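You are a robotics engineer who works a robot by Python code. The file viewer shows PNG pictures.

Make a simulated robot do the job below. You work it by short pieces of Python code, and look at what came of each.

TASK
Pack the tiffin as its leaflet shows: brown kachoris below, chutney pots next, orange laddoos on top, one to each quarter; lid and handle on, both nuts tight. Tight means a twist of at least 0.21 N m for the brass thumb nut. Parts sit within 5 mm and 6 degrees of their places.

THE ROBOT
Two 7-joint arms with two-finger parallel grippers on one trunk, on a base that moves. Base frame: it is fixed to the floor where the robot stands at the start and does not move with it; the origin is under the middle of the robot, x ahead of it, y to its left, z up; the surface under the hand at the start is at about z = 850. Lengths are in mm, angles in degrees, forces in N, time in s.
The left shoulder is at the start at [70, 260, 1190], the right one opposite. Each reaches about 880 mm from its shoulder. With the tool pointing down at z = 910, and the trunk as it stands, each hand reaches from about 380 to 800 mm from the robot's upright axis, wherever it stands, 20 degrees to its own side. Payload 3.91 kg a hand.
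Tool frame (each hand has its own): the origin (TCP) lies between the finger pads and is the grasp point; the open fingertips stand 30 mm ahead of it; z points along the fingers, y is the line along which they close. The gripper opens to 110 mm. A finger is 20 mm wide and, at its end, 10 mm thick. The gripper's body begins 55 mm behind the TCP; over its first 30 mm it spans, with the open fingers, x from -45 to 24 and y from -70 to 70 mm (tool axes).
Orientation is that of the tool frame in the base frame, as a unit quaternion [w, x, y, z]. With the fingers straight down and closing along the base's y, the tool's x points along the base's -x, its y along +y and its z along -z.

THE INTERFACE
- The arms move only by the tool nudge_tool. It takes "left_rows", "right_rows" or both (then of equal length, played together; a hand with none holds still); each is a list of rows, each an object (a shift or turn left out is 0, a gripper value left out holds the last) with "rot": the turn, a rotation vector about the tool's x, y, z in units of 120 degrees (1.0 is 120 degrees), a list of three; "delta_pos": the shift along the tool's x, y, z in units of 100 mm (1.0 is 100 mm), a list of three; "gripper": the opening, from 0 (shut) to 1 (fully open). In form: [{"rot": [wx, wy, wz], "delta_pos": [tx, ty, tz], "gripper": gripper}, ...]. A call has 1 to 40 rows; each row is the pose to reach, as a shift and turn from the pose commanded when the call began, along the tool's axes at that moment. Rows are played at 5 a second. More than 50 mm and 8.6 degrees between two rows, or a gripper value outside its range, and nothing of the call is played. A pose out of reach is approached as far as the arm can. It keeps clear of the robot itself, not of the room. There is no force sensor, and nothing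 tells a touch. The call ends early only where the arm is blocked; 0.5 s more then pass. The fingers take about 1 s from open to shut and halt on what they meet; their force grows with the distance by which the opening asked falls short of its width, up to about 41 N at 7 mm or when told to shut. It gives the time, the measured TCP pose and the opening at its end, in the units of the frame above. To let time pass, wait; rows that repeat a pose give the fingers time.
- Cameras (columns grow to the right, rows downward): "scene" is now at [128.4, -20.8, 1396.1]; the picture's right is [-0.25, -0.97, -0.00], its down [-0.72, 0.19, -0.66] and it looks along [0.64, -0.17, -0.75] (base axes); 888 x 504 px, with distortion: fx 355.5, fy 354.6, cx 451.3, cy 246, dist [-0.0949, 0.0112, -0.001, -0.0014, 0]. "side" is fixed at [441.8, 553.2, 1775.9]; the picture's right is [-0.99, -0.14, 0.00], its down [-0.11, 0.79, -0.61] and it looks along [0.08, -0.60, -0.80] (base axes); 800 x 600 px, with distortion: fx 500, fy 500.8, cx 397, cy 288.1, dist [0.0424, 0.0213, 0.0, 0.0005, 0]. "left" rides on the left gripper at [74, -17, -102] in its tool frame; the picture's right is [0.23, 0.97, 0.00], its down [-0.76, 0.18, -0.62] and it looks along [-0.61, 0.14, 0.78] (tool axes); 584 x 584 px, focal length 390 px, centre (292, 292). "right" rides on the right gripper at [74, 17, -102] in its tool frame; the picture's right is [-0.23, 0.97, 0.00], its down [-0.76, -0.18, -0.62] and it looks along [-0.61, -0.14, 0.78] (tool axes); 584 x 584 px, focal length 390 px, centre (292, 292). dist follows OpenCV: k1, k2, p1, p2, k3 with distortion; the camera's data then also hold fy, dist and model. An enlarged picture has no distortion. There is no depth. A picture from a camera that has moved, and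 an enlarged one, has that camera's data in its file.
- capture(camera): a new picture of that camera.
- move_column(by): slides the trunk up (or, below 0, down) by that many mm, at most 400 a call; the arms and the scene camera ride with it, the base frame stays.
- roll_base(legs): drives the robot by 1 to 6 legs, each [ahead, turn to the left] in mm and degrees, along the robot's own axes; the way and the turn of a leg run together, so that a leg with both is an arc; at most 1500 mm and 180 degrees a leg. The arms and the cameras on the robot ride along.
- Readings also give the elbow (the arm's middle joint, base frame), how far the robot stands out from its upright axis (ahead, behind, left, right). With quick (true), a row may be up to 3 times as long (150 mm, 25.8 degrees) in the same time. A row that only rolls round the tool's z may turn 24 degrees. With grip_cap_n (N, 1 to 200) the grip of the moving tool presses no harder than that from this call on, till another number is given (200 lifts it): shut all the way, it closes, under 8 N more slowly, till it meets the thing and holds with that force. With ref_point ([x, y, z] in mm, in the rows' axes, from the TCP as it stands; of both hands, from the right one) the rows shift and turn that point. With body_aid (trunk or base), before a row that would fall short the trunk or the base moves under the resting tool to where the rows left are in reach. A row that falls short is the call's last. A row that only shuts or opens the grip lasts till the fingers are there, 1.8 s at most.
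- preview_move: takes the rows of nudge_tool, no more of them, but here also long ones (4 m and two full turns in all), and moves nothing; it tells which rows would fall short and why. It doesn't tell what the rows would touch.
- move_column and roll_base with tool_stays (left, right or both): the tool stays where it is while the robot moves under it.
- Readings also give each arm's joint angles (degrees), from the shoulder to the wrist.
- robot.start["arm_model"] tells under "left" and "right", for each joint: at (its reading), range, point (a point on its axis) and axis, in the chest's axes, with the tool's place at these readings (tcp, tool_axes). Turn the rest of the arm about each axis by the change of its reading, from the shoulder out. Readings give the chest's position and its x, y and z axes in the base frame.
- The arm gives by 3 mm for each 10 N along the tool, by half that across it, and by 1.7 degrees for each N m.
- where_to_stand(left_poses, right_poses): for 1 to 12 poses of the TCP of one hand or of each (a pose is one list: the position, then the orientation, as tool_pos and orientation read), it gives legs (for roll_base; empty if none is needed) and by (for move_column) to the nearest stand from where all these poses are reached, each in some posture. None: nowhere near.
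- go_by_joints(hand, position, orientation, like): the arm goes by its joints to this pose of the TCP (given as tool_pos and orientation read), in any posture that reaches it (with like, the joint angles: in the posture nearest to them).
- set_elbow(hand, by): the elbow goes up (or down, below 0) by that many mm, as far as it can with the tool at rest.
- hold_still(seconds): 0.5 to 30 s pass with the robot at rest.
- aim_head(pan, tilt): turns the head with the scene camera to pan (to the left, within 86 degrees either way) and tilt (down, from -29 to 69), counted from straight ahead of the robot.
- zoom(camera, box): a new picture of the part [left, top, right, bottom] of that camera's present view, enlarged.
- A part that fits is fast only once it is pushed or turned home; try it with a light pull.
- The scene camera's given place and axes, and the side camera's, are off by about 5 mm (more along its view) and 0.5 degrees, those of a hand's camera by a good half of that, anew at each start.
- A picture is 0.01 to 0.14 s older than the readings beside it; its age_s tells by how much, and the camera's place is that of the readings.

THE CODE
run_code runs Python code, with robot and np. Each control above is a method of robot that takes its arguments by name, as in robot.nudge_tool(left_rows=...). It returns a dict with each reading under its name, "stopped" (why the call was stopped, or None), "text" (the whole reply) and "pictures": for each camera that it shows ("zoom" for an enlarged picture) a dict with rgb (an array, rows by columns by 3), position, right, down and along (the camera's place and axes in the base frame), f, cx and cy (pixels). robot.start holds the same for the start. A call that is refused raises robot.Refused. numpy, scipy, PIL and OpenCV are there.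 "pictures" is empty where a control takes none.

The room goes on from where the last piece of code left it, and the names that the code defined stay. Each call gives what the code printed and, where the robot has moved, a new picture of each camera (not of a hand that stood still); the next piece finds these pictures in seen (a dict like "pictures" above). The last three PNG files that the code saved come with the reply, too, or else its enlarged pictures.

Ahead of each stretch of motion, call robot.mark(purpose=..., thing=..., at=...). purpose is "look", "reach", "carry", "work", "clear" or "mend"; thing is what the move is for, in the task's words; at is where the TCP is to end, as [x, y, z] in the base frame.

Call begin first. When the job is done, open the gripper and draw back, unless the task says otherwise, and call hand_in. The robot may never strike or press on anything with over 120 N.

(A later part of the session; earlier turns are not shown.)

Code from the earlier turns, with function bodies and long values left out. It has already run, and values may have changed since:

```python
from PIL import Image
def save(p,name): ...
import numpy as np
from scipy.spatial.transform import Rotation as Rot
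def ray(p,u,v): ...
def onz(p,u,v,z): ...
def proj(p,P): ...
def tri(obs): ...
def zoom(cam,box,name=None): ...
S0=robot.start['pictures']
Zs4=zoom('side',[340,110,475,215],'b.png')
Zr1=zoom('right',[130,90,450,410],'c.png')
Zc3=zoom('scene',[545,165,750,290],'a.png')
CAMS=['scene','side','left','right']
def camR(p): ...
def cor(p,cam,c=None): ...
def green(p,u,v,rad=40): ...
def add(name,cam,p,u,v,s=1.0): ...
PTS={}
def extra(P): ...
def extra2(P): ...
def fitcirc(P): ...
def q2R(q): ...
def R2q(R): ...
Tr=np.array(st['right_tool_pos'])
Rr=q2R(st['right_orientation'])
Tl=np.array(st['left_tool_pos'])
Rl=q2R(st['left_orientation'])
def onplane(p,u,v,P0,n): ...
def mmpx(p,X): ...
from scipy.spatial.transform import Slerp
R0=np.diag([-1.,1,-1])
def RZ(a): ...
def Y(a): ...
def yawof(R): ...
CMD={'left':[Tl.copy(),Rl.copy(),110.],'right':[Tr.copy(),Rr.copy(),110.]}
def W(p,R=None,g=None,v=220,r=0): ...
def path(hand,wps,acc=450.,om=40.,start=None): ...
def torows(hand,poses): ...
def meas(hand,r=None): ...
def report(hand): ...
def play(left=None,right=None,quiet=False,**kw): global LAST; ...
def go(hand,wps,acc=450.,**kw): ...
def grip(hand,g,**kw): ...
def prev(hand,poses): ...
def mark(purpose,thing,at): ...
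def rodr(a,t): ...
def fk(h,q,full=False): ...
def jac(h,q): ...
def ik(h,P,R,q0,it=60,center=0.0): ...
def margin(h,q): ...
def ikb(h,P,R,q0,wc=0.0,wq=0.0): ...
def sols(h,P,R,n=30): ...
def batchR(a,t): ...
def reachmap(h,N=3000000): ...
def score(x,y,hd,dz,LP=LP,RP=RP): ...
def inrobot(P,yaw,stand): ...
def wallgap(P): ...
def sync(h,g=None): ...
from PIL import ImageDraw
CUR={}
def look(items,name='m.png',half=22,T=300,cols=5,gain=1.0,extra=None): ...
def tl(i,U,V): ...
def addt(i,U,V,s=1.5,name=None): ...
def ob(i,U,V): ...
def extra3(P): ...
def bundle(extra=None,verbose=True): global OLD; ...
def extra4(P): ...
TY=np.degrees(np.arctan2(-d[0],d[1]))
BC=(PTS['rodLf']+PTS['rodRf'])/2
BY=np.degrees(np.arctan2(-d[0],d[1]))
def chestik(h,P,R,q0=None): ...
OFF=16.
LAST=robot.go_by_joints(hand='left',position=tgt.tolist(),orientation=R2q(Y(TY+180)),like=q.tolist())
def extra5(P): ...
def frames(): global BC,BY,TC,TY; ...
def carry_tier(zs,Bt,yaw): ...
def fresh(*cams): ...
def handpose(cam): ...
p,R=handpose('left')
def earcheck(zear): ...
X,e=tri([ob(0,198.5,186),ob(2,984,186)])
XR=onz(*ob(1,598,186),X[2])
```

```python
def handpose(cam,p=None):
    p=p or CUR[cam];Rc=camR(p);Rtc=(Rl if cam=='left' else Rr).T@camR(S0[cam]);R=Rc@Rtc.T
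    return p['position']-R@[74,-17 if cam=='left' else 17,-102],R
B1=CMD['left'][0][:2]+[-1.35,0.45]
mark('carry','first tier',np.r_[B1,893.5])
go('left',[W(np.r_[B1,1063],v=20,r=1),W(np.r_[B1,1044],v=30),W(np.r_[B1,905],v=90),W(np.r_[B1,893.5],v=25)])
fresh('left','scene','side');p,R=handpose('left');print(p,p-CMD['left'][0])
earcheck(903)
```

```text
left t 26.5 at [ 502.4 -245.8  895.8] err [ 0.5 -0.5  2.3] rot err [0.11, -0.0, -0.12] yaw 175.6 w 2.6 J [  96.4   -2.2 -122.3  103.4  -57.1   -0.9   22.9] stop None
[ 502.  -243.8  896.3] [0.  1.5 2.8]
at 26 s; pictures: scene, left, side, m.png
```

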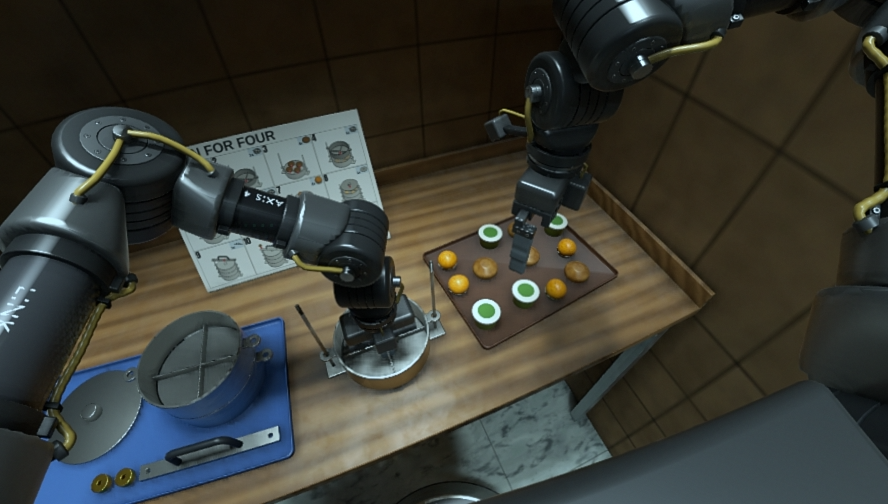

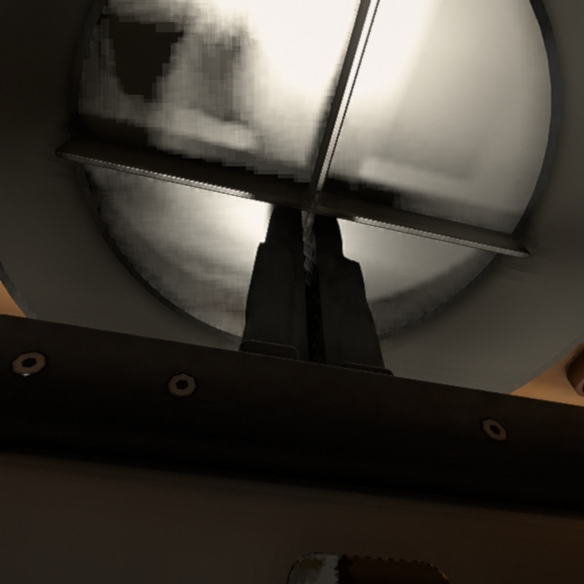

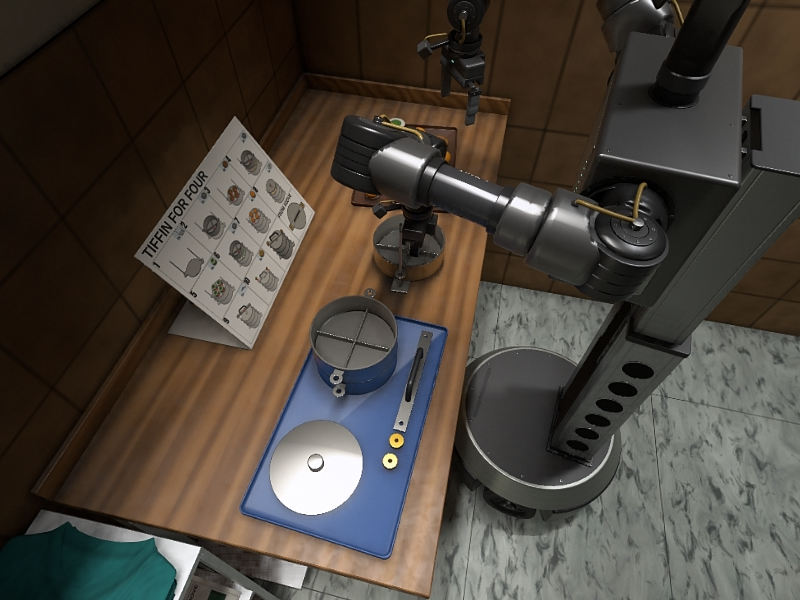

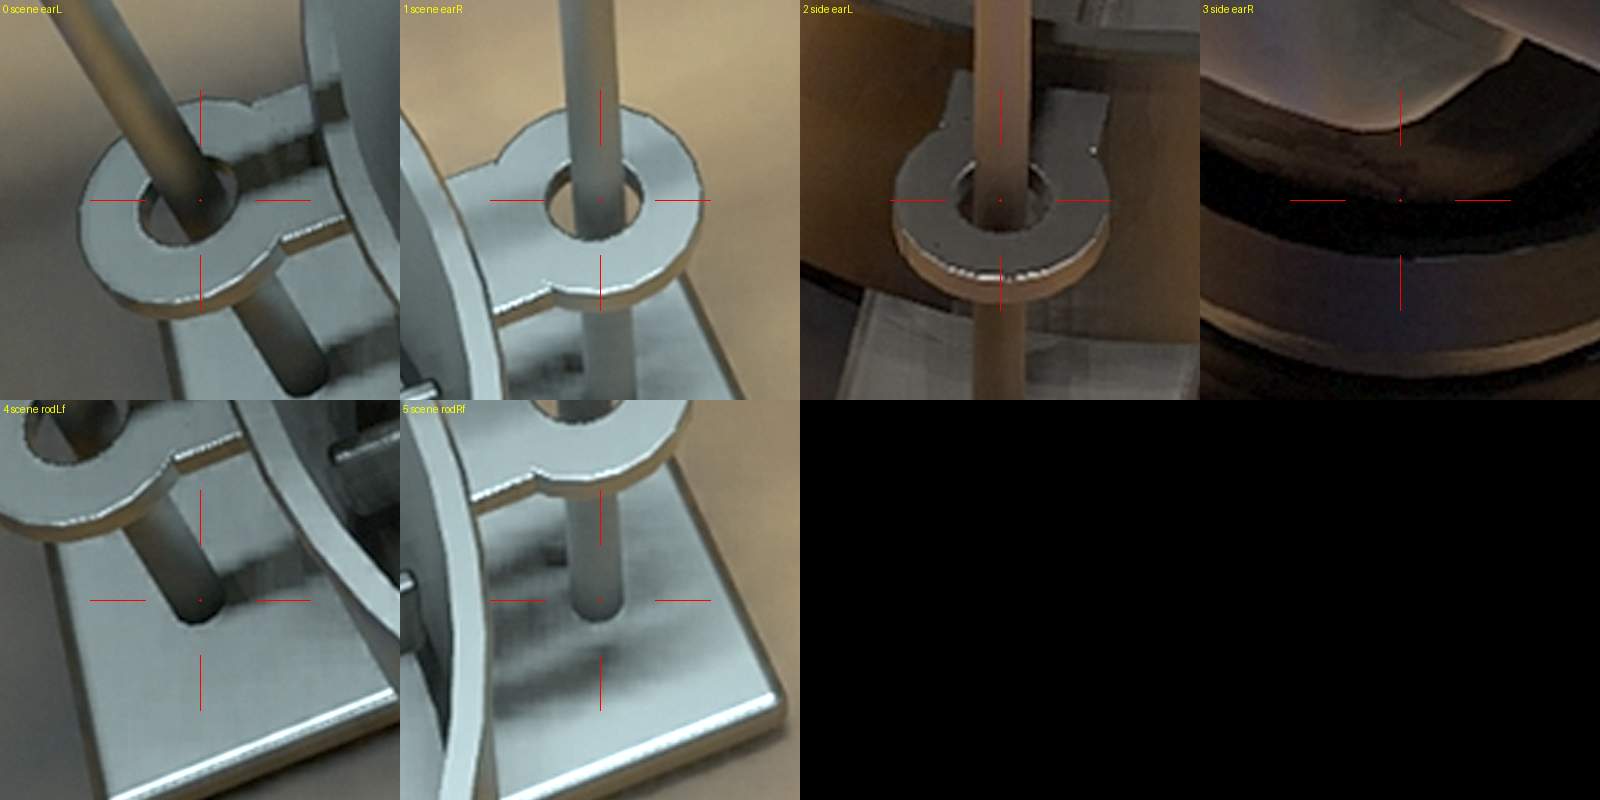

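```python
p=CMD['left'][0]
TC2=(PTS['e2L']+PTS['e2R'])/2;G=TC2+RZ(TY)@[-OFF,0,0]
mark('clear','first tier',np.r_[G[:2],1045])
P=[(p+[0,0,1.5],CMD['left'][1],16.)]*2
P+=path('left',[W(np.r_[p[:2],1125],CMD['left'][1],22,v=170,r=30),W(np.r_[G[:2]+[-10,-60],1125],v=230,r=60),W(np.r_[G[:2],1045],Y(TY+180),22,v=200)],start=P[-1])
play(left=P)
fresh()
s4=cor(Zs4,'side')
for k,a in dict(K1=(332,393),K2=(388.5,258),K3=(248,207),K4=(581,188)).items(): PTS[k]=onz(s4,*a,865)
for k,a in dict(L1=(196,462),L2=(341,490),L3=(604,272),L4=(464,138)).items(): PTS[k]=onz(s4,*a,873)
look([('side','K1'),('scene','K1'),('side','K4'),('scene','K4'),('right','K4'),('side','L3'),('scene','L3'),('right','L3'),('side','P1'),('scene','P1')],half=42,T=320,gain=1.5)
```

```text
left t 30.6 at [ 575.2   53.6 1045.5] err [0.6 0.6 0.5] rot err [0.0, 0.0, 0.4] yaw 172.4 w 22.2 J [ 119.9   48.8 -123.7  126.6  -70.2    9.4  -10.1] stop None
at 31 s; pictures: scene, left, side, m.png
```

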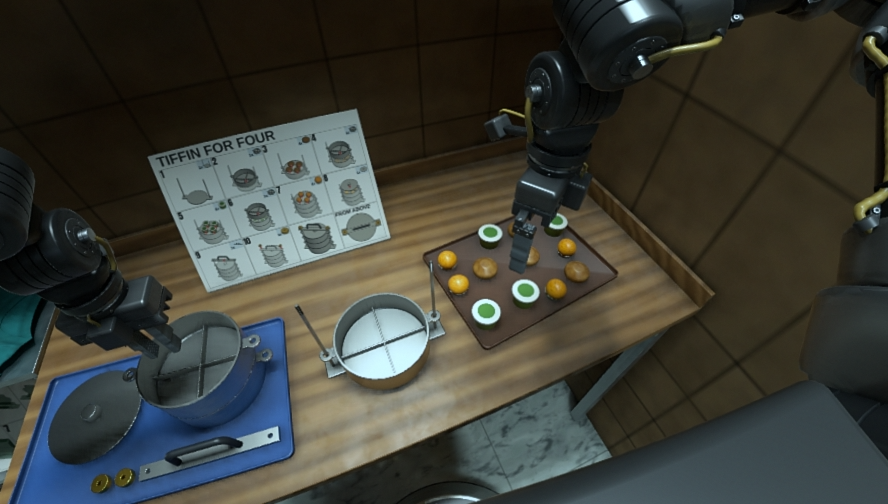

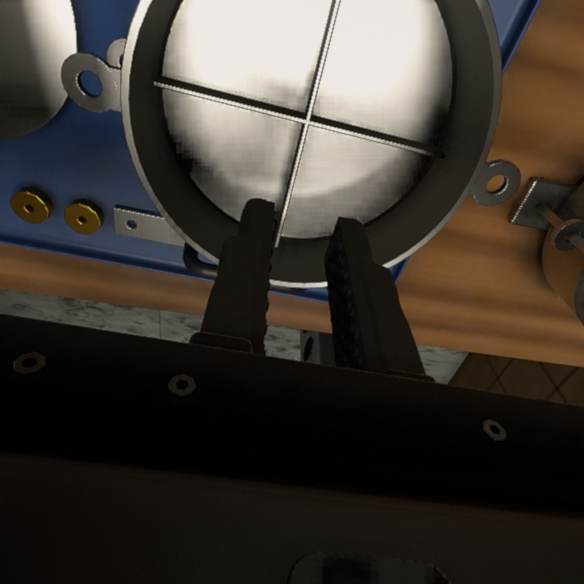

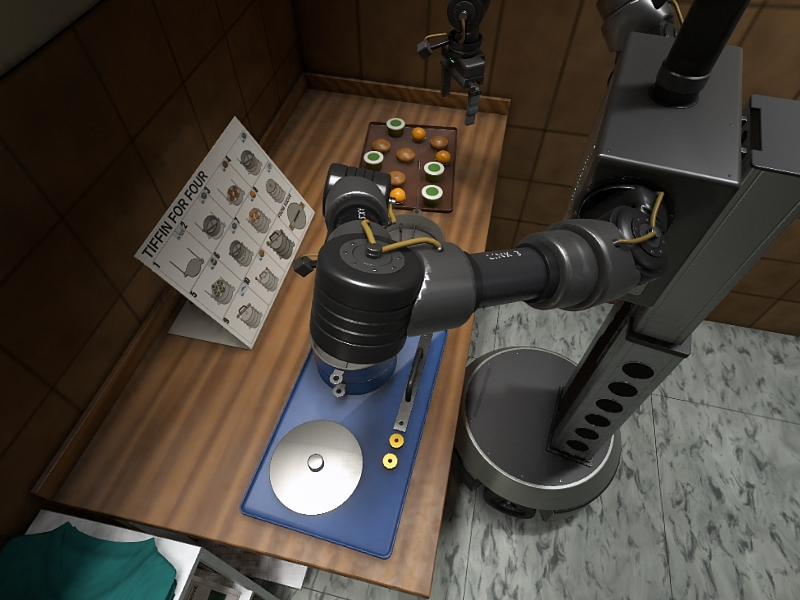

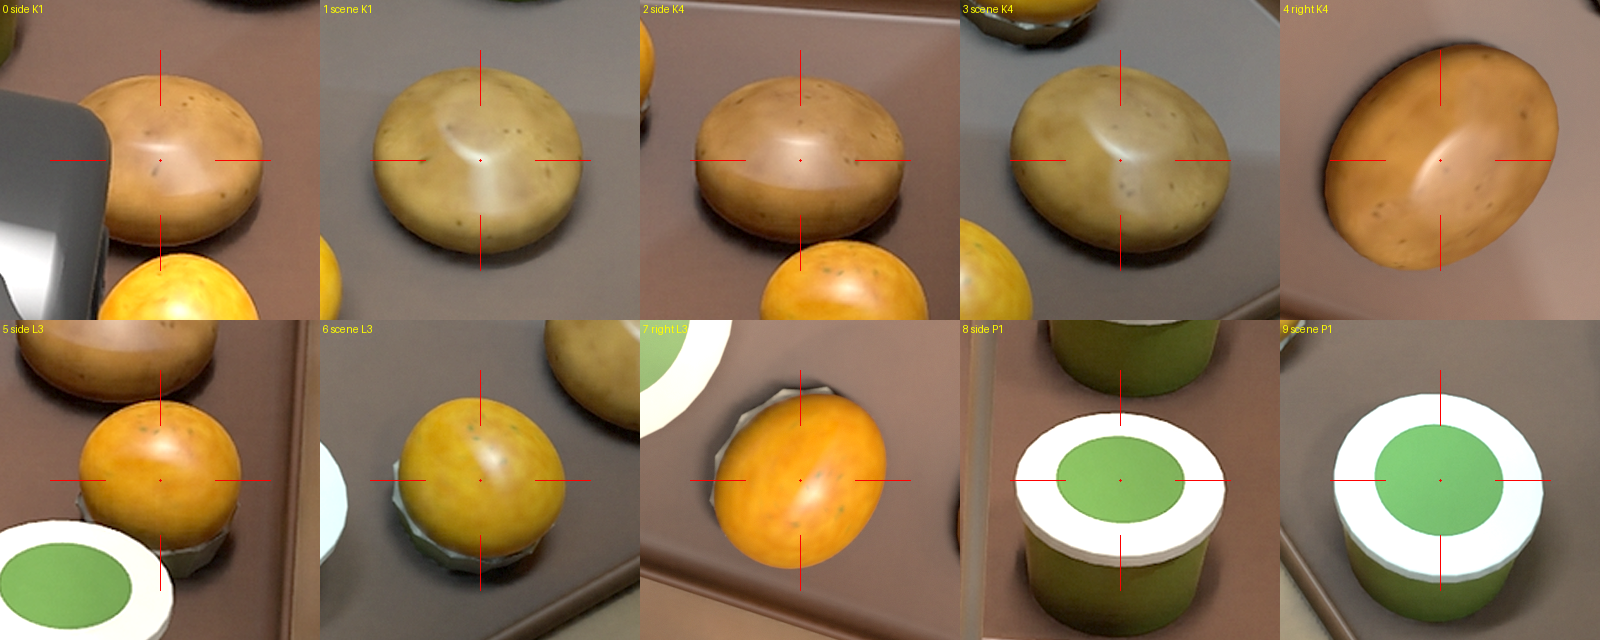

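```python
s4=cor(Zs4,'side');c3=cor(Zc3,'scene');r1=cor(Zr1,'right')
for nm,a,b,c in [('K1',(332,393),(277,215),(370,298)),('K2',(388.5,258),(445.5,201.5),(225,309)),('K3',(248,207),(412.5,115.5),(216,395)),('K4',(581,188),(653.5,287.5),(84.5,219.5)),
   ('L1',(196,462),(136,162),(470,350)),('L2',(341,490),(179,246),(477,266)),('L3',(604,272),(568.5,324),(182.5,178)),('L4',(464,138),(615,196),(90,310))]:
    X,e=tri([(s4,*a),(c3,*b),(r1,*c)]);print(nm,X,X-PTS[nm],e);PTS[nm]=X
TR=[tri([(s4,*a),(c3,*b)])[0] for a,b in [((72,530),(33,135)),((660,578),(276,477)),((690,96),(845,322)),((182,65),(515,42))]];print(TR)
# pot bottom => tray floor
c,u,v=ob(8,1119,636);print('pot bottom',[(z,round(np.linalg.norm((onz(c,u,v,z)-PTS['P1'])[:2]),1)) for z in (851,853,855)])
def boxes(h,w):
    s=1 if h=='right' else -1;a=w/2
    B=[((-10,a,0),(10,a+10,30)),((-10,-a-10,0),(10,-a,30)),((-11,a,-38),(11,a+15,1)),((-11,-a-15,-38),(11,-a,1)),((-14,a,-55),(14,a+16,-38)),((-14,-a-16,-55),(14,-a,-38)),
       ((-24,-57,-105),(24,57,-55)),((-46,-30,-106),(-24,30,-57)),((-33,-33,-135),(33,33,-105)),((-42,-42,-245),(42,42,-135)),((60,17*s-25,-132),(100,17*s+25,-92)),((30,12*s-18,-132),(70,12*s+18,-105))]
    return np.array(B,float)
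def bdist(B,Q):
    d=np.maximum(B[:,None,0]-Q[None],Q[None]-B[:,None,1]);return (np.linalg.norm(np.maximum(d,0),axis=2)+np.minimum(d.max(2),0))
def clear(h,pose,cloud):
    p,R,w=pose;return bdist(boxes(h,w),(cloud-p)@R).min()
def ring(c,r,z,n=72): a=np.linspace(0,2*np.pi,n,endpoint=False);return np.c_[c[0]+r*np.cos(a),c[1]+r*np.sin(a),np.full(n,z)]
def seg(a,b,st=2): a=np.array(a,float);b=np.array(b,float);return np.linspace(a,b,int(np.linalg.norm(b-a)/st)+2)
def itemcloud(k,c=None,fl=854):
    c=PTS[k] if c is None else c
    pr={'K':[(27.3,11),(25,18),(16,25)],'L':[(21.5,10),(21.2,20),(15,33),(3,39)],'P':[(24,8),(25,20),(27.5,31),(27.5,35)]}[k[0]]
    return np.vstack([ring(c,r,fl+z,36) for r,z in pr])
ONTRAY=[a+str(i) for a in 'KPL' for i in (1,2,3,4)]
trayrim=np.vstack([seg(TR[i],TR[(i+1)%4],4) for i in range(4)])
def rods(): return np.vstack([ring(PTS[k],3,z,8) for k in ('rodLt','rodRt') for z in np.r_[np.arange(870,1061,5),1061]])
def tiercloud(fl):
    c=BC;out=[ring(c,r,fl+z,200) for r,z in ((80.5,48.5),(84,48.5),(80.5,35),(80.5,20),(80.5,8))]
    for a in (0,90):
        for s in (-1.5,1.5): out+= [seg(np.r_[c[:2],fl+z]+RZ(BY+a)@[-80,s,0],np.r_[c[:2],fl+z]+RZ(BY+a)@[80,s,0],1) for z in (14,9)]
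    return np.vstack(out)
QA={'FL':(45,-135),'NR':(225,-135),'FR':(-45,-225),'NL':(135,-225)}
def qpose(qn,r): a,y=QA[qn];return (BC+RZ(BY+a)@[r,0,0])[:2],BY+y
for qn in QA:
    for rg in (52,54,55):
        xy,yw=qpose(qn,rg);print(qn,rg,[round(clear('right',(np.r_[xy,863+7+30],Y(yw),w),c),1) for w in (55,59) for c in (tiercloud(863),rods())])
for k in ONTRAY[:4]:
    cl=np.vstack([itemcloud(j) for j in ONTRAY if j!=k]+[trayrim])
    print(k,[(yw,round(clear('right',(np.r_[PTS[k][:2],890],Y(yw),66),cl))) for yw in range(-109,-290,-15)])
im=Image.fromarray(zoom('scene',[440,90,640,290])['rgb']);z=cor(zoom('scene',[440,90,640,290]),'scene');D=ImageDraw.Draw(im);p,R=handpose('right')
for b in boxes('right',110):
    C=np.array([[b[i][0],b[j][1],b[k][2]] for i in (0,1) for j in (0,1) for k in (0,1)]);U=proj(z,C@R.T+p)
    for i in range(8):
        for j in (1,2,4):
            if i<i^j: D.line([tuple(U[i]),tuple(U[i^j])],fill=(255,0,0))
im.resize((1600,910)).save('a.png')
```

```text
K1 [ 586.2 -505.2  865.4] [-0.4  0.6  0.4] [0.3, 0.18, 0.37]
K2 [ 572.3 -608.6  865.4] [-0.5  0.7  0.4] [0.41, 0.26, 0.6]
K3 [ 647.8 -638.4  865.6] [-0.2  0.9  0.6] [0.11, 0.42, 0.34]
K4 [ 483.3 -678.6  864.9] [ 0.1 -0.3 -0.1] [0.1, 0.07, 0.05]
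L1 [ 640.9 -440.1  874. ] [0.3 0.4 1. ] [0.62, 0.17, 0.64]
L2 [ 571.3 -430.6  873.2] [-0.7  0.6  0.2] [0.66, 0.93, 0.51]
L3 [ 466.4 -604.3  872.9] [ 0.4 -1.  -0.1] [0.7, 0.52, 0.82]
L4 [ 545.7 -699.3  873.8] [0.  0.8 0.8] [0.18, 0.06, 0.16]
[array([ 691.3, -399. ,  862.3]), array([ 423.3, -409.7,  857.8]), array([ 433.4, -755.5,  869.9]), array([ 702. , -756.6,  862.3])]
pot bottom [(851, np.float64(19.3)), (853, np.float64(21.4)), (855, np.float64(23.5))]
FL 52 [np.float64(1.7), np.float64(10.7), np.float64(0.5), np.float64(10.7)]
FL 54 [np.float64(2.8), np.float64(10.7), np.float64(1.7), np.float64(10.7)]
FL 55 [np.float64(2.0), np.float64(10.7), np.float64(1.1), np.float64(10.7)]
NR 52 [np.float64(1.7), np.float64(10.7), np.float64(0.5), np.float64(10.7)]
NR 54 [np.float64(2.8), np.float64(10.7), np.float64(1.7), np.float64(10.7)]
NR 55 [np.float64(2.0), np.float64(10.7), np.float64(1.1), np.float64(10.7)]
FR 52 [np.float64(1.7), np.float64(10.7), np.float64(0.5), np.float64(10.7)]
FR 54 [np.float64(2.8), np.float64(10.7), np.float64(1.7), np.float64(10.7)]
FR 55 [np.float64(2.0), np.float64(10.7), np.float64(1.1), np.float64(10.7)]
NL 52 [np.float64(1.7), np.float64(10.7), np.float64(0.5), np.float64(10.7)]
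NL 54 [np.float64(2.8), np.float64(10.7), np.float64(1.7), np.float64(10.7)]
NL 55 [np.float64(2.0), np.float64(10.7), np.float64(1.1), np.float64(10.7)]
K1 [(-109, 14), (-124, 14), (-139, 13), (-154, 10), (-169, 12), (-184, 11), (-199, 15), (-214, 20), (-229, 20), (-244, 21), (-259, 28), (-274, 20), (-289, 14)]
K2 [(-109, 11), (-124, 10), (-139, 13), (-154, 21), (-169, 31), (-184, 28), (-199, 29), (-214, 23), (-229, 20), (-244, 21), (-259, 15), (-274, 10), (-289, 11)]
K3 [(-109, 7), (-124, 10), (-139, 13), (-154, 9), (-169, 3), (-184, 3), (-199, 2), (-214, 6), (-229, 11), (-244, 7), (-259, 7), (-274, 7), (-289, 7)]
K4 [(-109, 1), (-124, 1), (-139, 6), (-154, 11), (-169, 12), (-184, 11), (-199, 16), (-214, 19), (-229, 12), (-244, 9), (-259, 5), (-274, 0), (-289, 1)]
at 31 s; pictures: a.png
```

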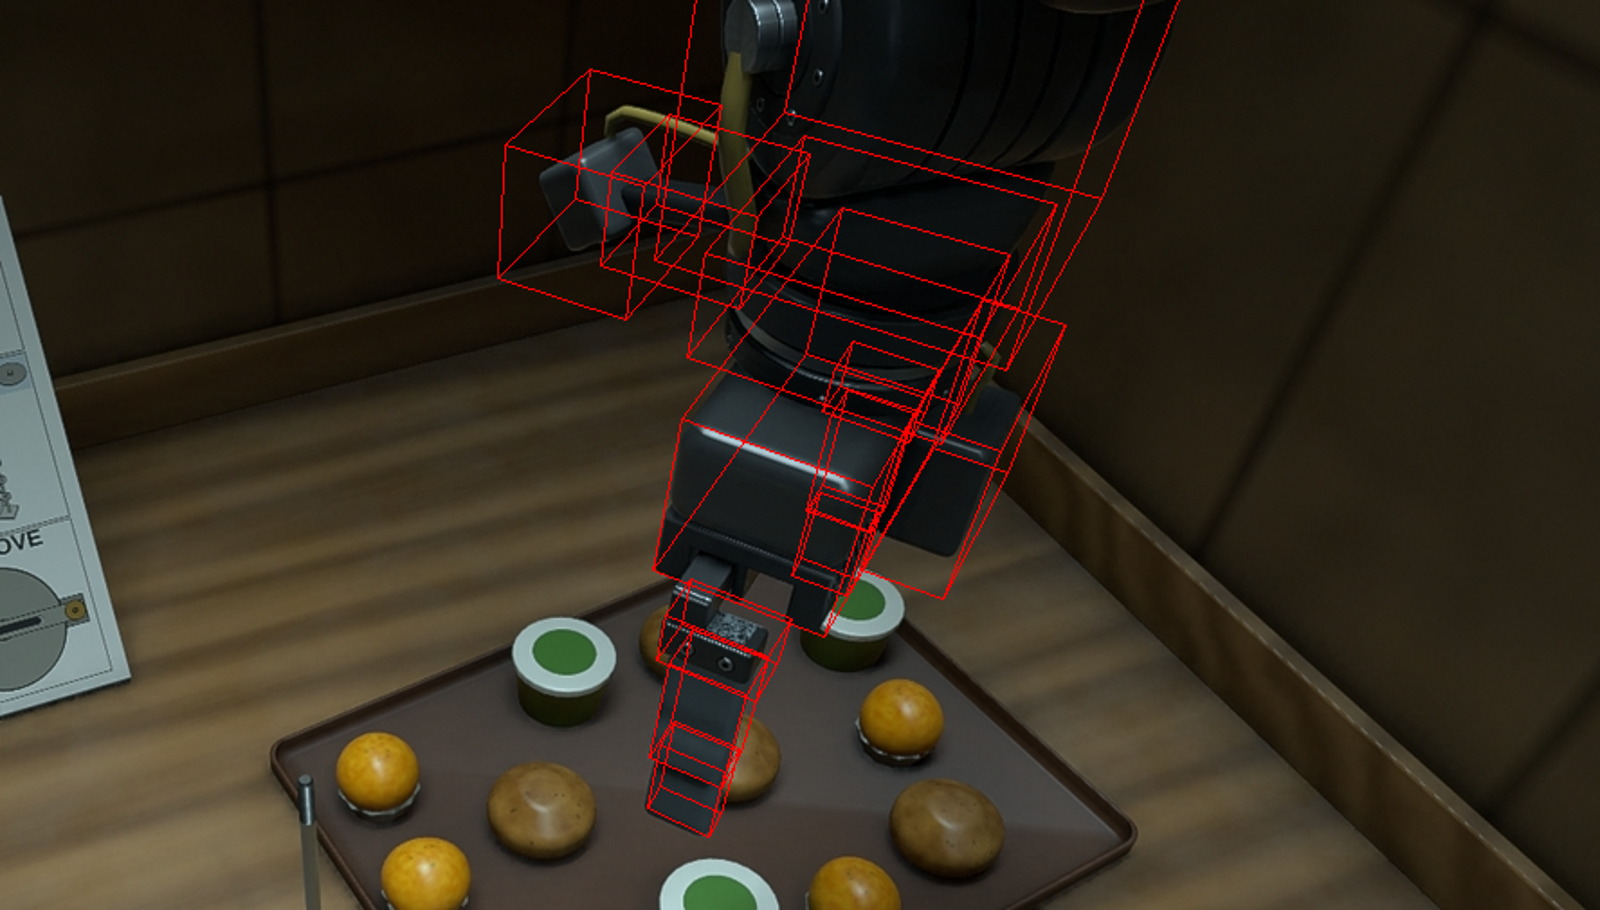

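```python
p,R=handpose('right');print('right now',p,yawof(R),meas('right')[0])
CMD['right']=[p,Y(yawof(R)),110.]
def pickpose(k,yaw,ox,z): R=Y(yaw);return np.r_[(PTS[k]-R@[ox,0,0])[:2],z],R
pk,Rk=pickpose('K1',BY-135,-5.2,889.5)
P=path('right',[W(pk+[-8,0,110],Rk,72,r=50),W(pk+[0,0,50],g=68,v=150)])
xy,yw=qpose('FL',53.7)
prev('right',P+[(pk,Rk,66),(pk+[0,0,220],Rk,50),(np.r_[xy,1110],Y(yw),50),(np.r_[xy,900],Y(yw),50)])
print(min(clear('right',x,rods()) for x in P))
mark('reach','kachori',pk)
play(right=P)
fresh();p,R=handpose('right');print(p-CMD['right'][0],yawof(R))
PTS['xb']=np.r_[BC[:2],877]
look([('right','K1'),('right','L1'),('right','L2'),('right','P3'),('scene','xb'),('scene','K3'),('scene','K2'),('scene','L1')],half=42,T=400,cols=4,gain=1.2)
```

```text
right now [ 441.6 -478.5 1139.9] -148.47367409739044 [ 442.8 -477.7 1138.6]
every row is in reach
89.8366476212076
right t 33.1 at [ 592.6 -503.4  939.8] err [ 2.5 -1.6  0.3] rot err [0.11, 0.04, -0.01] yaw -139.3 w 67.6 J [ 101.3   18.6 -126.5   86.1  -57.8   12.9  -76.6] stop None
[ 2.5 -0.3  1.6] -139.20550964647464
out right L1 197 -1
at 33 s; pictures: scene, right, side, m.png
```

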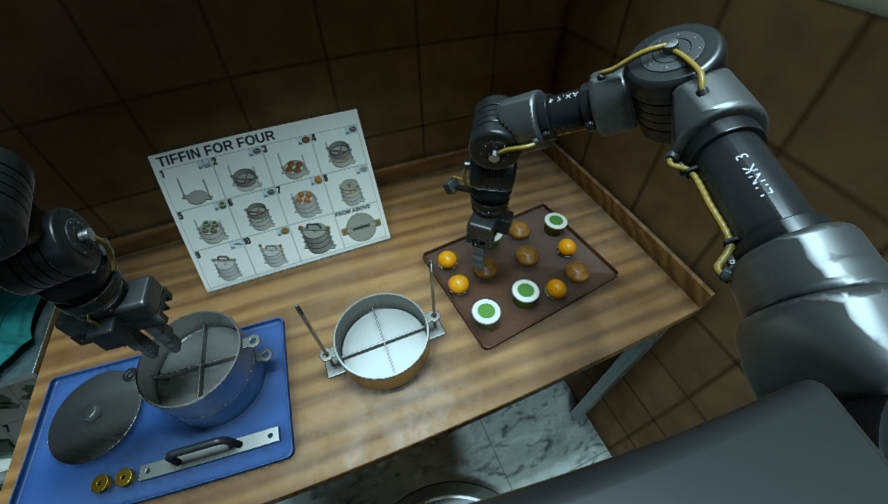

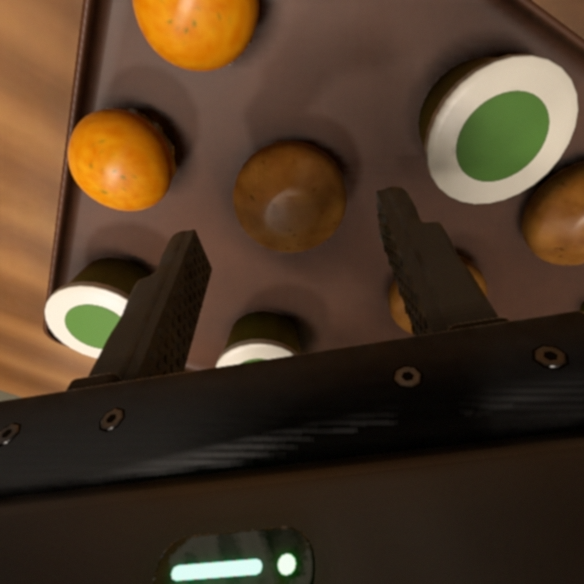

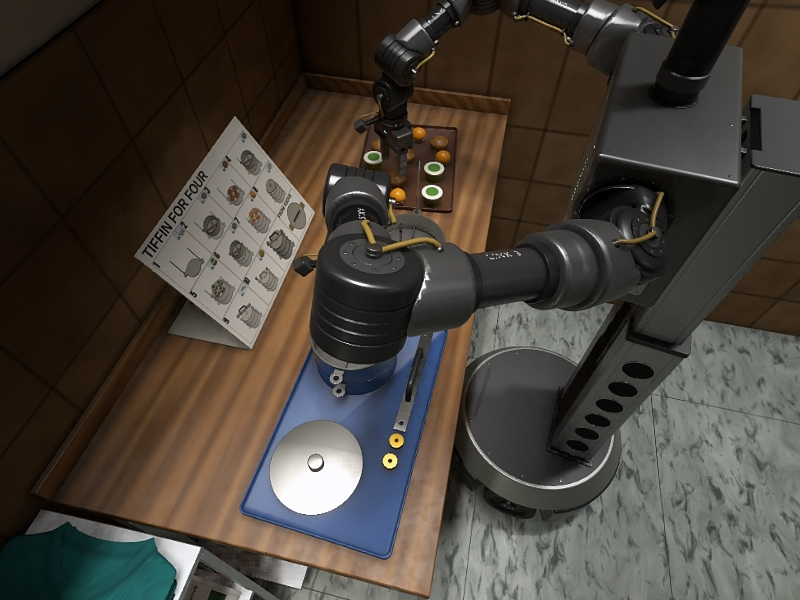

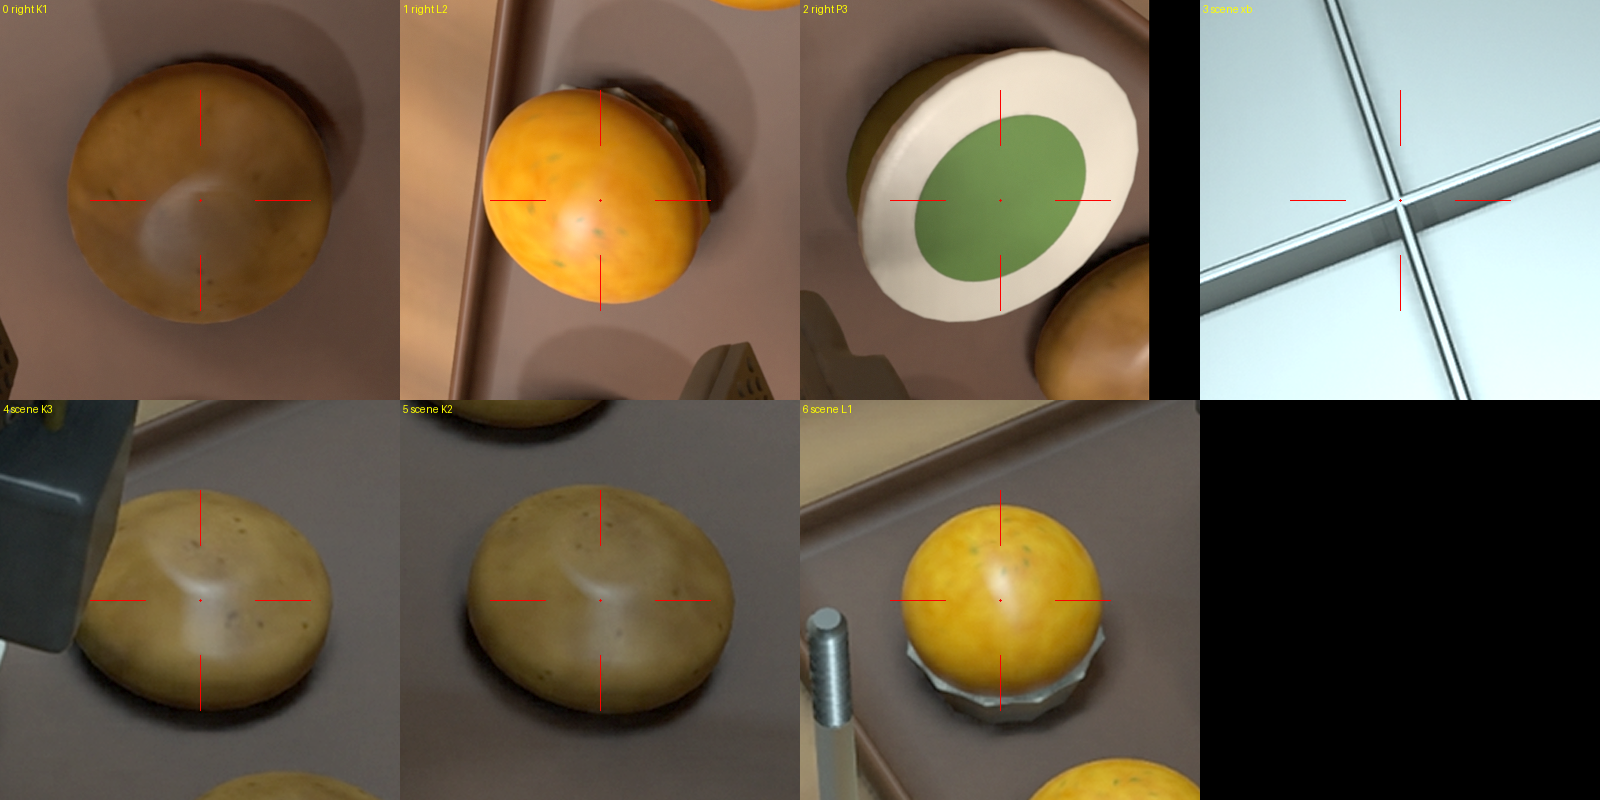

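```python
def resync(h,a=0.65):
    p,R=handpose(h,LAST['pictures'][h]);e=a*(p-CMD[h][0])+(1-a)*(meas(h)[0]-CMD[h][0]);CMD[h][0]=CMD[h][0]+e;return e
print(resync('right'))
X=onz(*ob(0,200,193),864.5);print(X-PTS['K1']);PTS['K1']=X
pk,Rk=pickpose('K1',BY-135,-5.2,889.5)
mark('reach','kachori',pk)
go('right',[W(pk+[0,0,30],g=66,v=90,r=8),W(pk,v=70)])
grip('right',0,grip_cap_n=6)
print(handpose('right',LAST['pictures']['right'])[0]-CMD['right'][0])
```

```text
Traceback (most recent call last):
  File "code36", line 4, in <module>
    print(resync('right'))
          ~~~~~~^^^^^^^^^
  File "code36", line 3, in resync
    p,R=handpose(h,LAST['pictures'][h]);e=a*(p-CMD[h][0])+(1-a)*(meas(h)[0]-CMD[h][0]);CMD[h][0]=CMD[h][0]+e;return e
                   ~~~~~~~~~~~~~~~~^^^
KeyError: 'right'
at 33 s; pictures: none, as the robot has not moved
```

```python
def perr(h,a=0.65):
    fresh(h);p,R=handpose(h);return a*(p-CMD[h][0])+(1-a)*(meas(h)[0]-CMD[h][0])
def resync(h):
    e=perr(h);CMD[h][0]=CMD[h][0]+e;return e
print(resync('right'))
X=onz(*ob(0,200,193),864.5);print(X-PTS['K1']);PTS['K1']=X
pk,Rk=pickpose('K1',BY-135,-5.2,889.5)
mark('reach','kachori',pk)
go('right',[W(pk+[0,0,30],g=66,v=90,r=8),W(pk,v=70)])
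grip('right',0,grip_cap_n=6)
print(perr('right'))
```

```text
[ 2.5 -0.8  1.1]
[ 1.   0.5 -0.9]
right t 34.6 at [ 588.5 -500.4  889.6] err [-2.6  0.8  0.1] rot err [0.11, 0.04, -0.01] yaw -139.3 w 65.9 J [  95.6   17.5 -127.6   83.   -54.8    9.5  -77.7] stop None
right t 36.6 at [ 589.6 -502.1  888.7] err [-1.5 -0.9 -0.8] rot err [0.18, 0.19, -0.01] yaw -139.3 w 54.1 J [  95.5   17.5 -127.6   82.9  -54.8    9.6  -77.8] stop None
[-1.6 -0.2 -1.1]
at 37 s; pictures: scene, right, side
```

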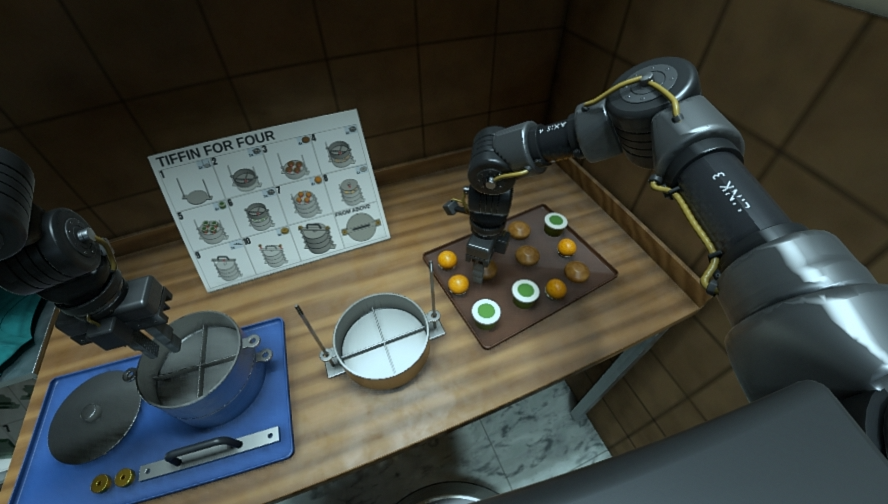

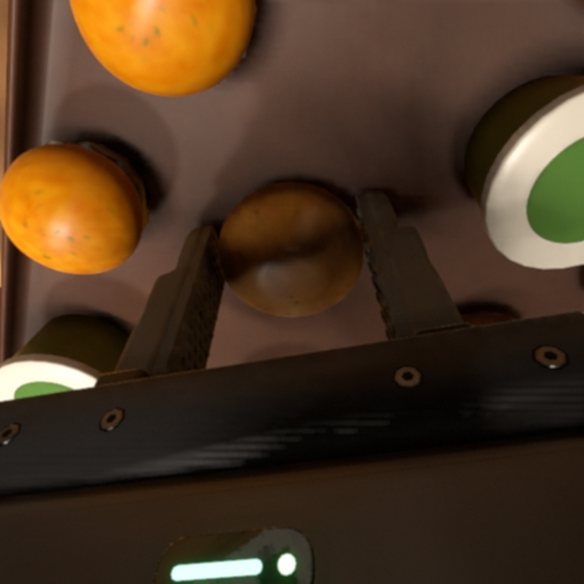

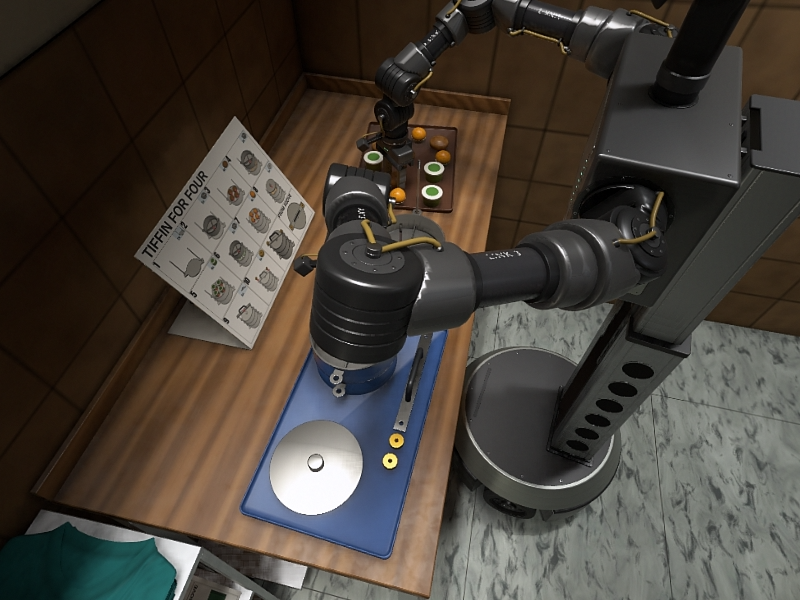

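```python
CMD['right'][0]=CMD['right'][0]+[-1.3,0,-0.9]
ONTRAY.remove('K1')
RODS=rods()
def dense(h,P,start=None,n=3):
    P=[tuple(start or CMD[h])]+list(P);o=[]
    for a,b in zip(P[:-1],P[1:]):
        sl=Slerp([0,1],Rot.from_matrix([a[1],b[1]]))
        o+=[(a[0]+(b[0]-a[0])*t,sl([t]).as_matrix()[0],a[2]+(b[2]-a[2])*t) for t in np.arange(1,n+1)/n]
    return o
def itemclear(pose,it,cloud):
    p,R,_=pose;ox,rad,zb,zt=it;c=p+R@[ox,0,0]   # item spans z from TCP-zb to TCP-zt
    dr=np.linalg.norm(cloud[:,:2]-c[:2],axis=1)-rad;dz=np.maximum(p[2]-zb-cloud[:,2],cloud[:,2]-(p[2]-zt))
    return np.hypot(np.maximum(dr,0),np.maximum(dz,0)).min()
def transfer(p1,R1,fl,w,it=None,g0=None,g1=None,v0=110,v1=110,start=None,need=14):
    h='right';st=start or CMD[h];p0=st[0];best=None
    low=np.vstack([ring(BC,r,fl+48.5,60) for r in (80.5,84)]+[itemcloud(j)[::3] for j in ONTRAY])
    zb=it[2] if it else 30;zlow=max(fl+48.5,889)+zb+18
    u=(p1-p0)[:2];L=np.linalg.norm(u);u/=L;nrm=np.array([-u[1],u[0]])
    rod=PTS['rodRt'][:2];t=np.clip((rod-p0[:2])@u,40,L-40)
    cands=[]
    for zt in sorted(set([zlow,max(zlow,1045),1061+zb+18])):
        for b in (0,15,-15,30,-30,45,-45,60,-60,80,-80,100,-100):
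            via=p0[:2]+u*t+nrm*b
            cost=2*zt+np.linalg.norm(via-p0[:2])+np.linalg.norm(via-p1[:2])+abs(b)*.3;cands.append((cost,zt,b,via))
    for cost,zt,b,via in sorted(cands,key=lambda c:c[0]):
        def end(p,other):  # the tray end may slope, the tiffin end is upright
            return p[1]<-400
        wps=[]
        if end(p0,p1):
            z1=min(zt,max(889+zb+18,p0[2]+25));wps+=[W(np.r_[p0[:2],z1+(zt-z1)*.45],st[1] if it is None else None,g0,v=v0+40,r=45)]
        else: wps+=[W(np.r_[p0[:2],zt],st[1],g0,v=v0+40,r=max(18,min(40,zt-zlow+18)))]
        wps+=[W(np.r_[via,zt],v=230,r=70)]
        if end(p1,p0):
            z1=min(zt,889+zb+22);wps+=[W(np.r_[p1[:2],z1+(zt-z1)*.45],R1,g1,v=230,r=40)]
        else: wps+=[W(np.r_[p1[:2],zt],R1,g1,v=230,r=max(18,min(40,zt-zlow+18)))]
        wps+=[W(p1,v=v1+40)]
        P=path(h,wps,start=st);ok=True;mn=99
        for x in dense(h,P,st,2):
            x=(x[0],x[1],w if it else x[2])
            near=min(np.linalg.norm((x[0]-p0)[:2]),np.linalg.norm((x[0]-p1)[:2]))<4
            c=clear(h,x,RODS)
            if it: c=min(c,itemclear(x,it,RODS))
            if c<(8 if near else 10 if min(np.linalg.norm((x[0]-p0)[:2]),np.linalg.norm((x[0]-p1)[:2]))<25 else need): ok=False;break
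            if not near:
                c2=clear(h,x,low)
                if it: c2=min(c2,itemclear(x,it,low))
                if c2<5: ok=False;break
            mn=min(mn,c)
        if ok: print('route z',round(zt),'bulge',b,'rod gap %.1f'%mn,'rows',len(P));return P
    raise RuntimeError('no route')
xy,yw=qpose('FL',53.7);pl=np.r_[xy,899.5]
P=transfer(pl+[0,0,17],Y(yw),863,54,it=(-4,27.3,36,9))
mark('carry','kachori',pl)
play(right=P);print(perr('right'))
```

```text
route z 966 bulge -15 rod gap 10.7 rows 12
right t 39.5 at [ 562.1 -209.   914.9] err [ 2.2  2.9 -1.6] rot err [0.15, -0.07, -0.16] yaw -139.4 w 54.1 J [  94.4  -14.7 -116.9   77.6  -63.2    9.9  -50.6] stop None
[ 1.9  2.9 -0.2]
at 40 s; pictures: scene, right, side
```

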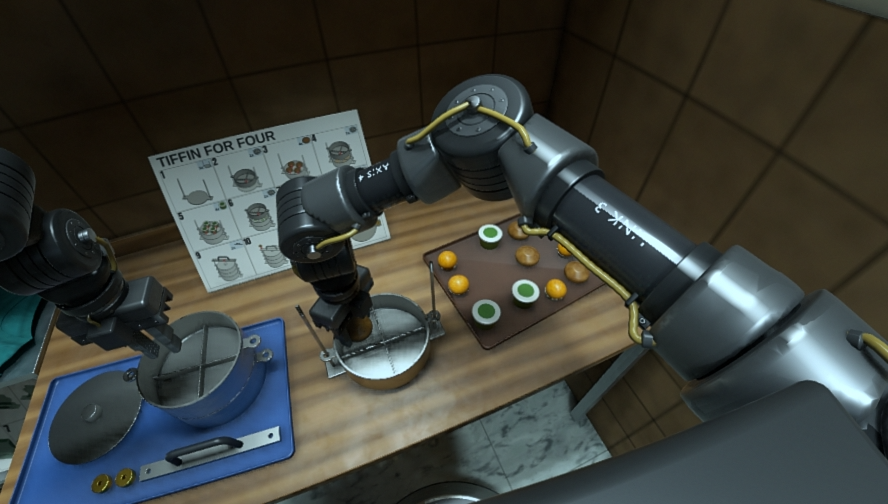

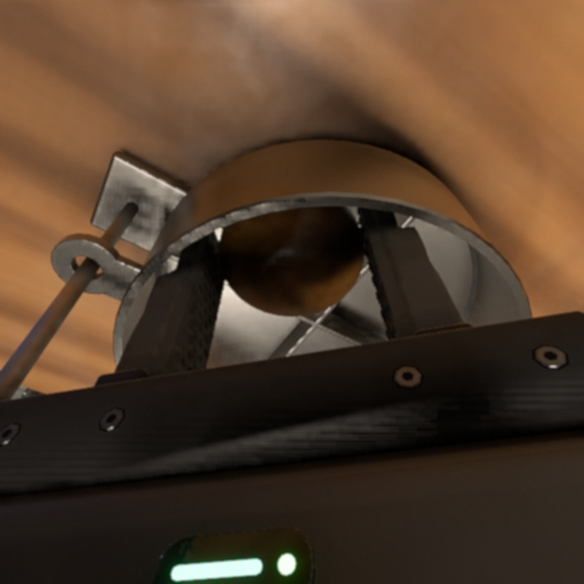

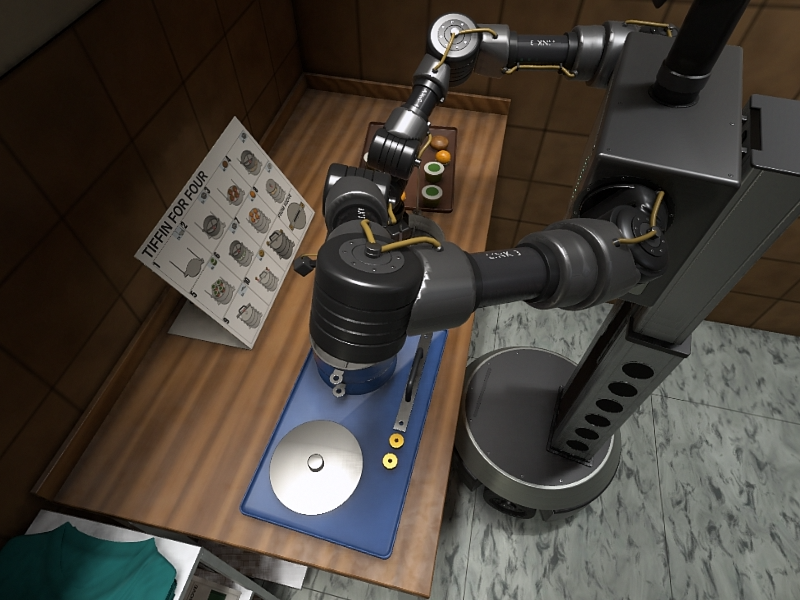

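```python
fresh();p,R=handpose('right');print(p,p-CMD['right'][0],yawof(R))
look([('right','xb'),('right','rodLf'),('right','earL',np.r_[PTS['rodLf'][:2],904.5]),('scene','xb'),('scene','rodLt'),('scene','rodRt')],T=400,cols=3,gain=1.3)
```

```text
[ 561.6 -208.9  917. ] [1.7 3.  0.5] -139.24087688842198
at 40 s; pictures: m.png
```

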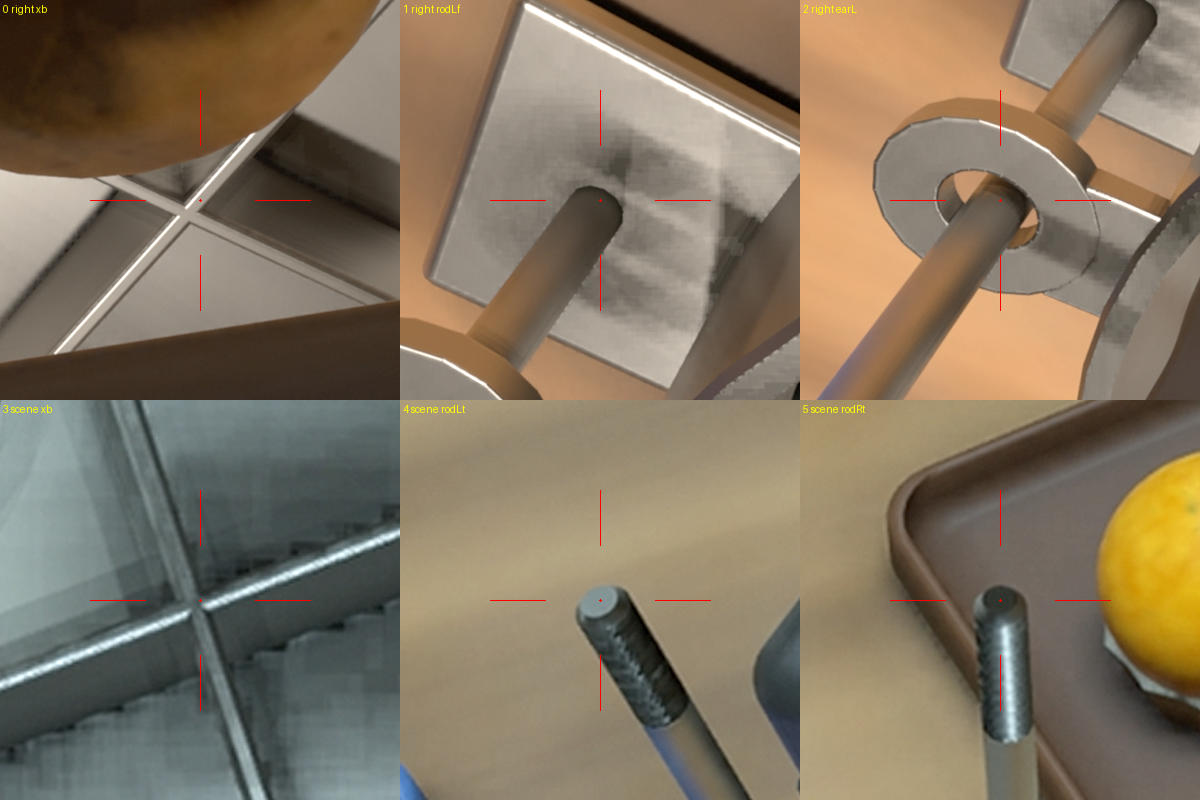

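```python
XC=BC[:2]+[-1.2,0.5]
def qpose(qn,r): a,y=QA[qn];return XC+(RZ(BY+a)@[r,0,0])[:2],BY+y
xy,yw=qpose('FL',53.5);pl=np.r_[xy,899.3]
e=np.array([1.7,3.0,0])*0.8
mark('carry','kachori',pl)
go('right',[W(pl-e+[0,0,11],v=30,r=2),W(pl-e,v=40)])
fresh('right');print(handpose('right')[0]-pl,meas('right')[0]-pl)
```

```text
right t 40.5 at [ 560.9 -212.8  899.3] err [3.7 1.1 0. ] rot err [0.21, 0.08, -0.16] yaw -139.4 w 54.1 J [  92.6  -14.6 -118.1   77.2  -62.2    8.6  -51. ] stop None
[ 1.3 -1.3  0. ] [ 2.3 -1.3  0. ]
at 40 s; pictures: scene, right, side
```

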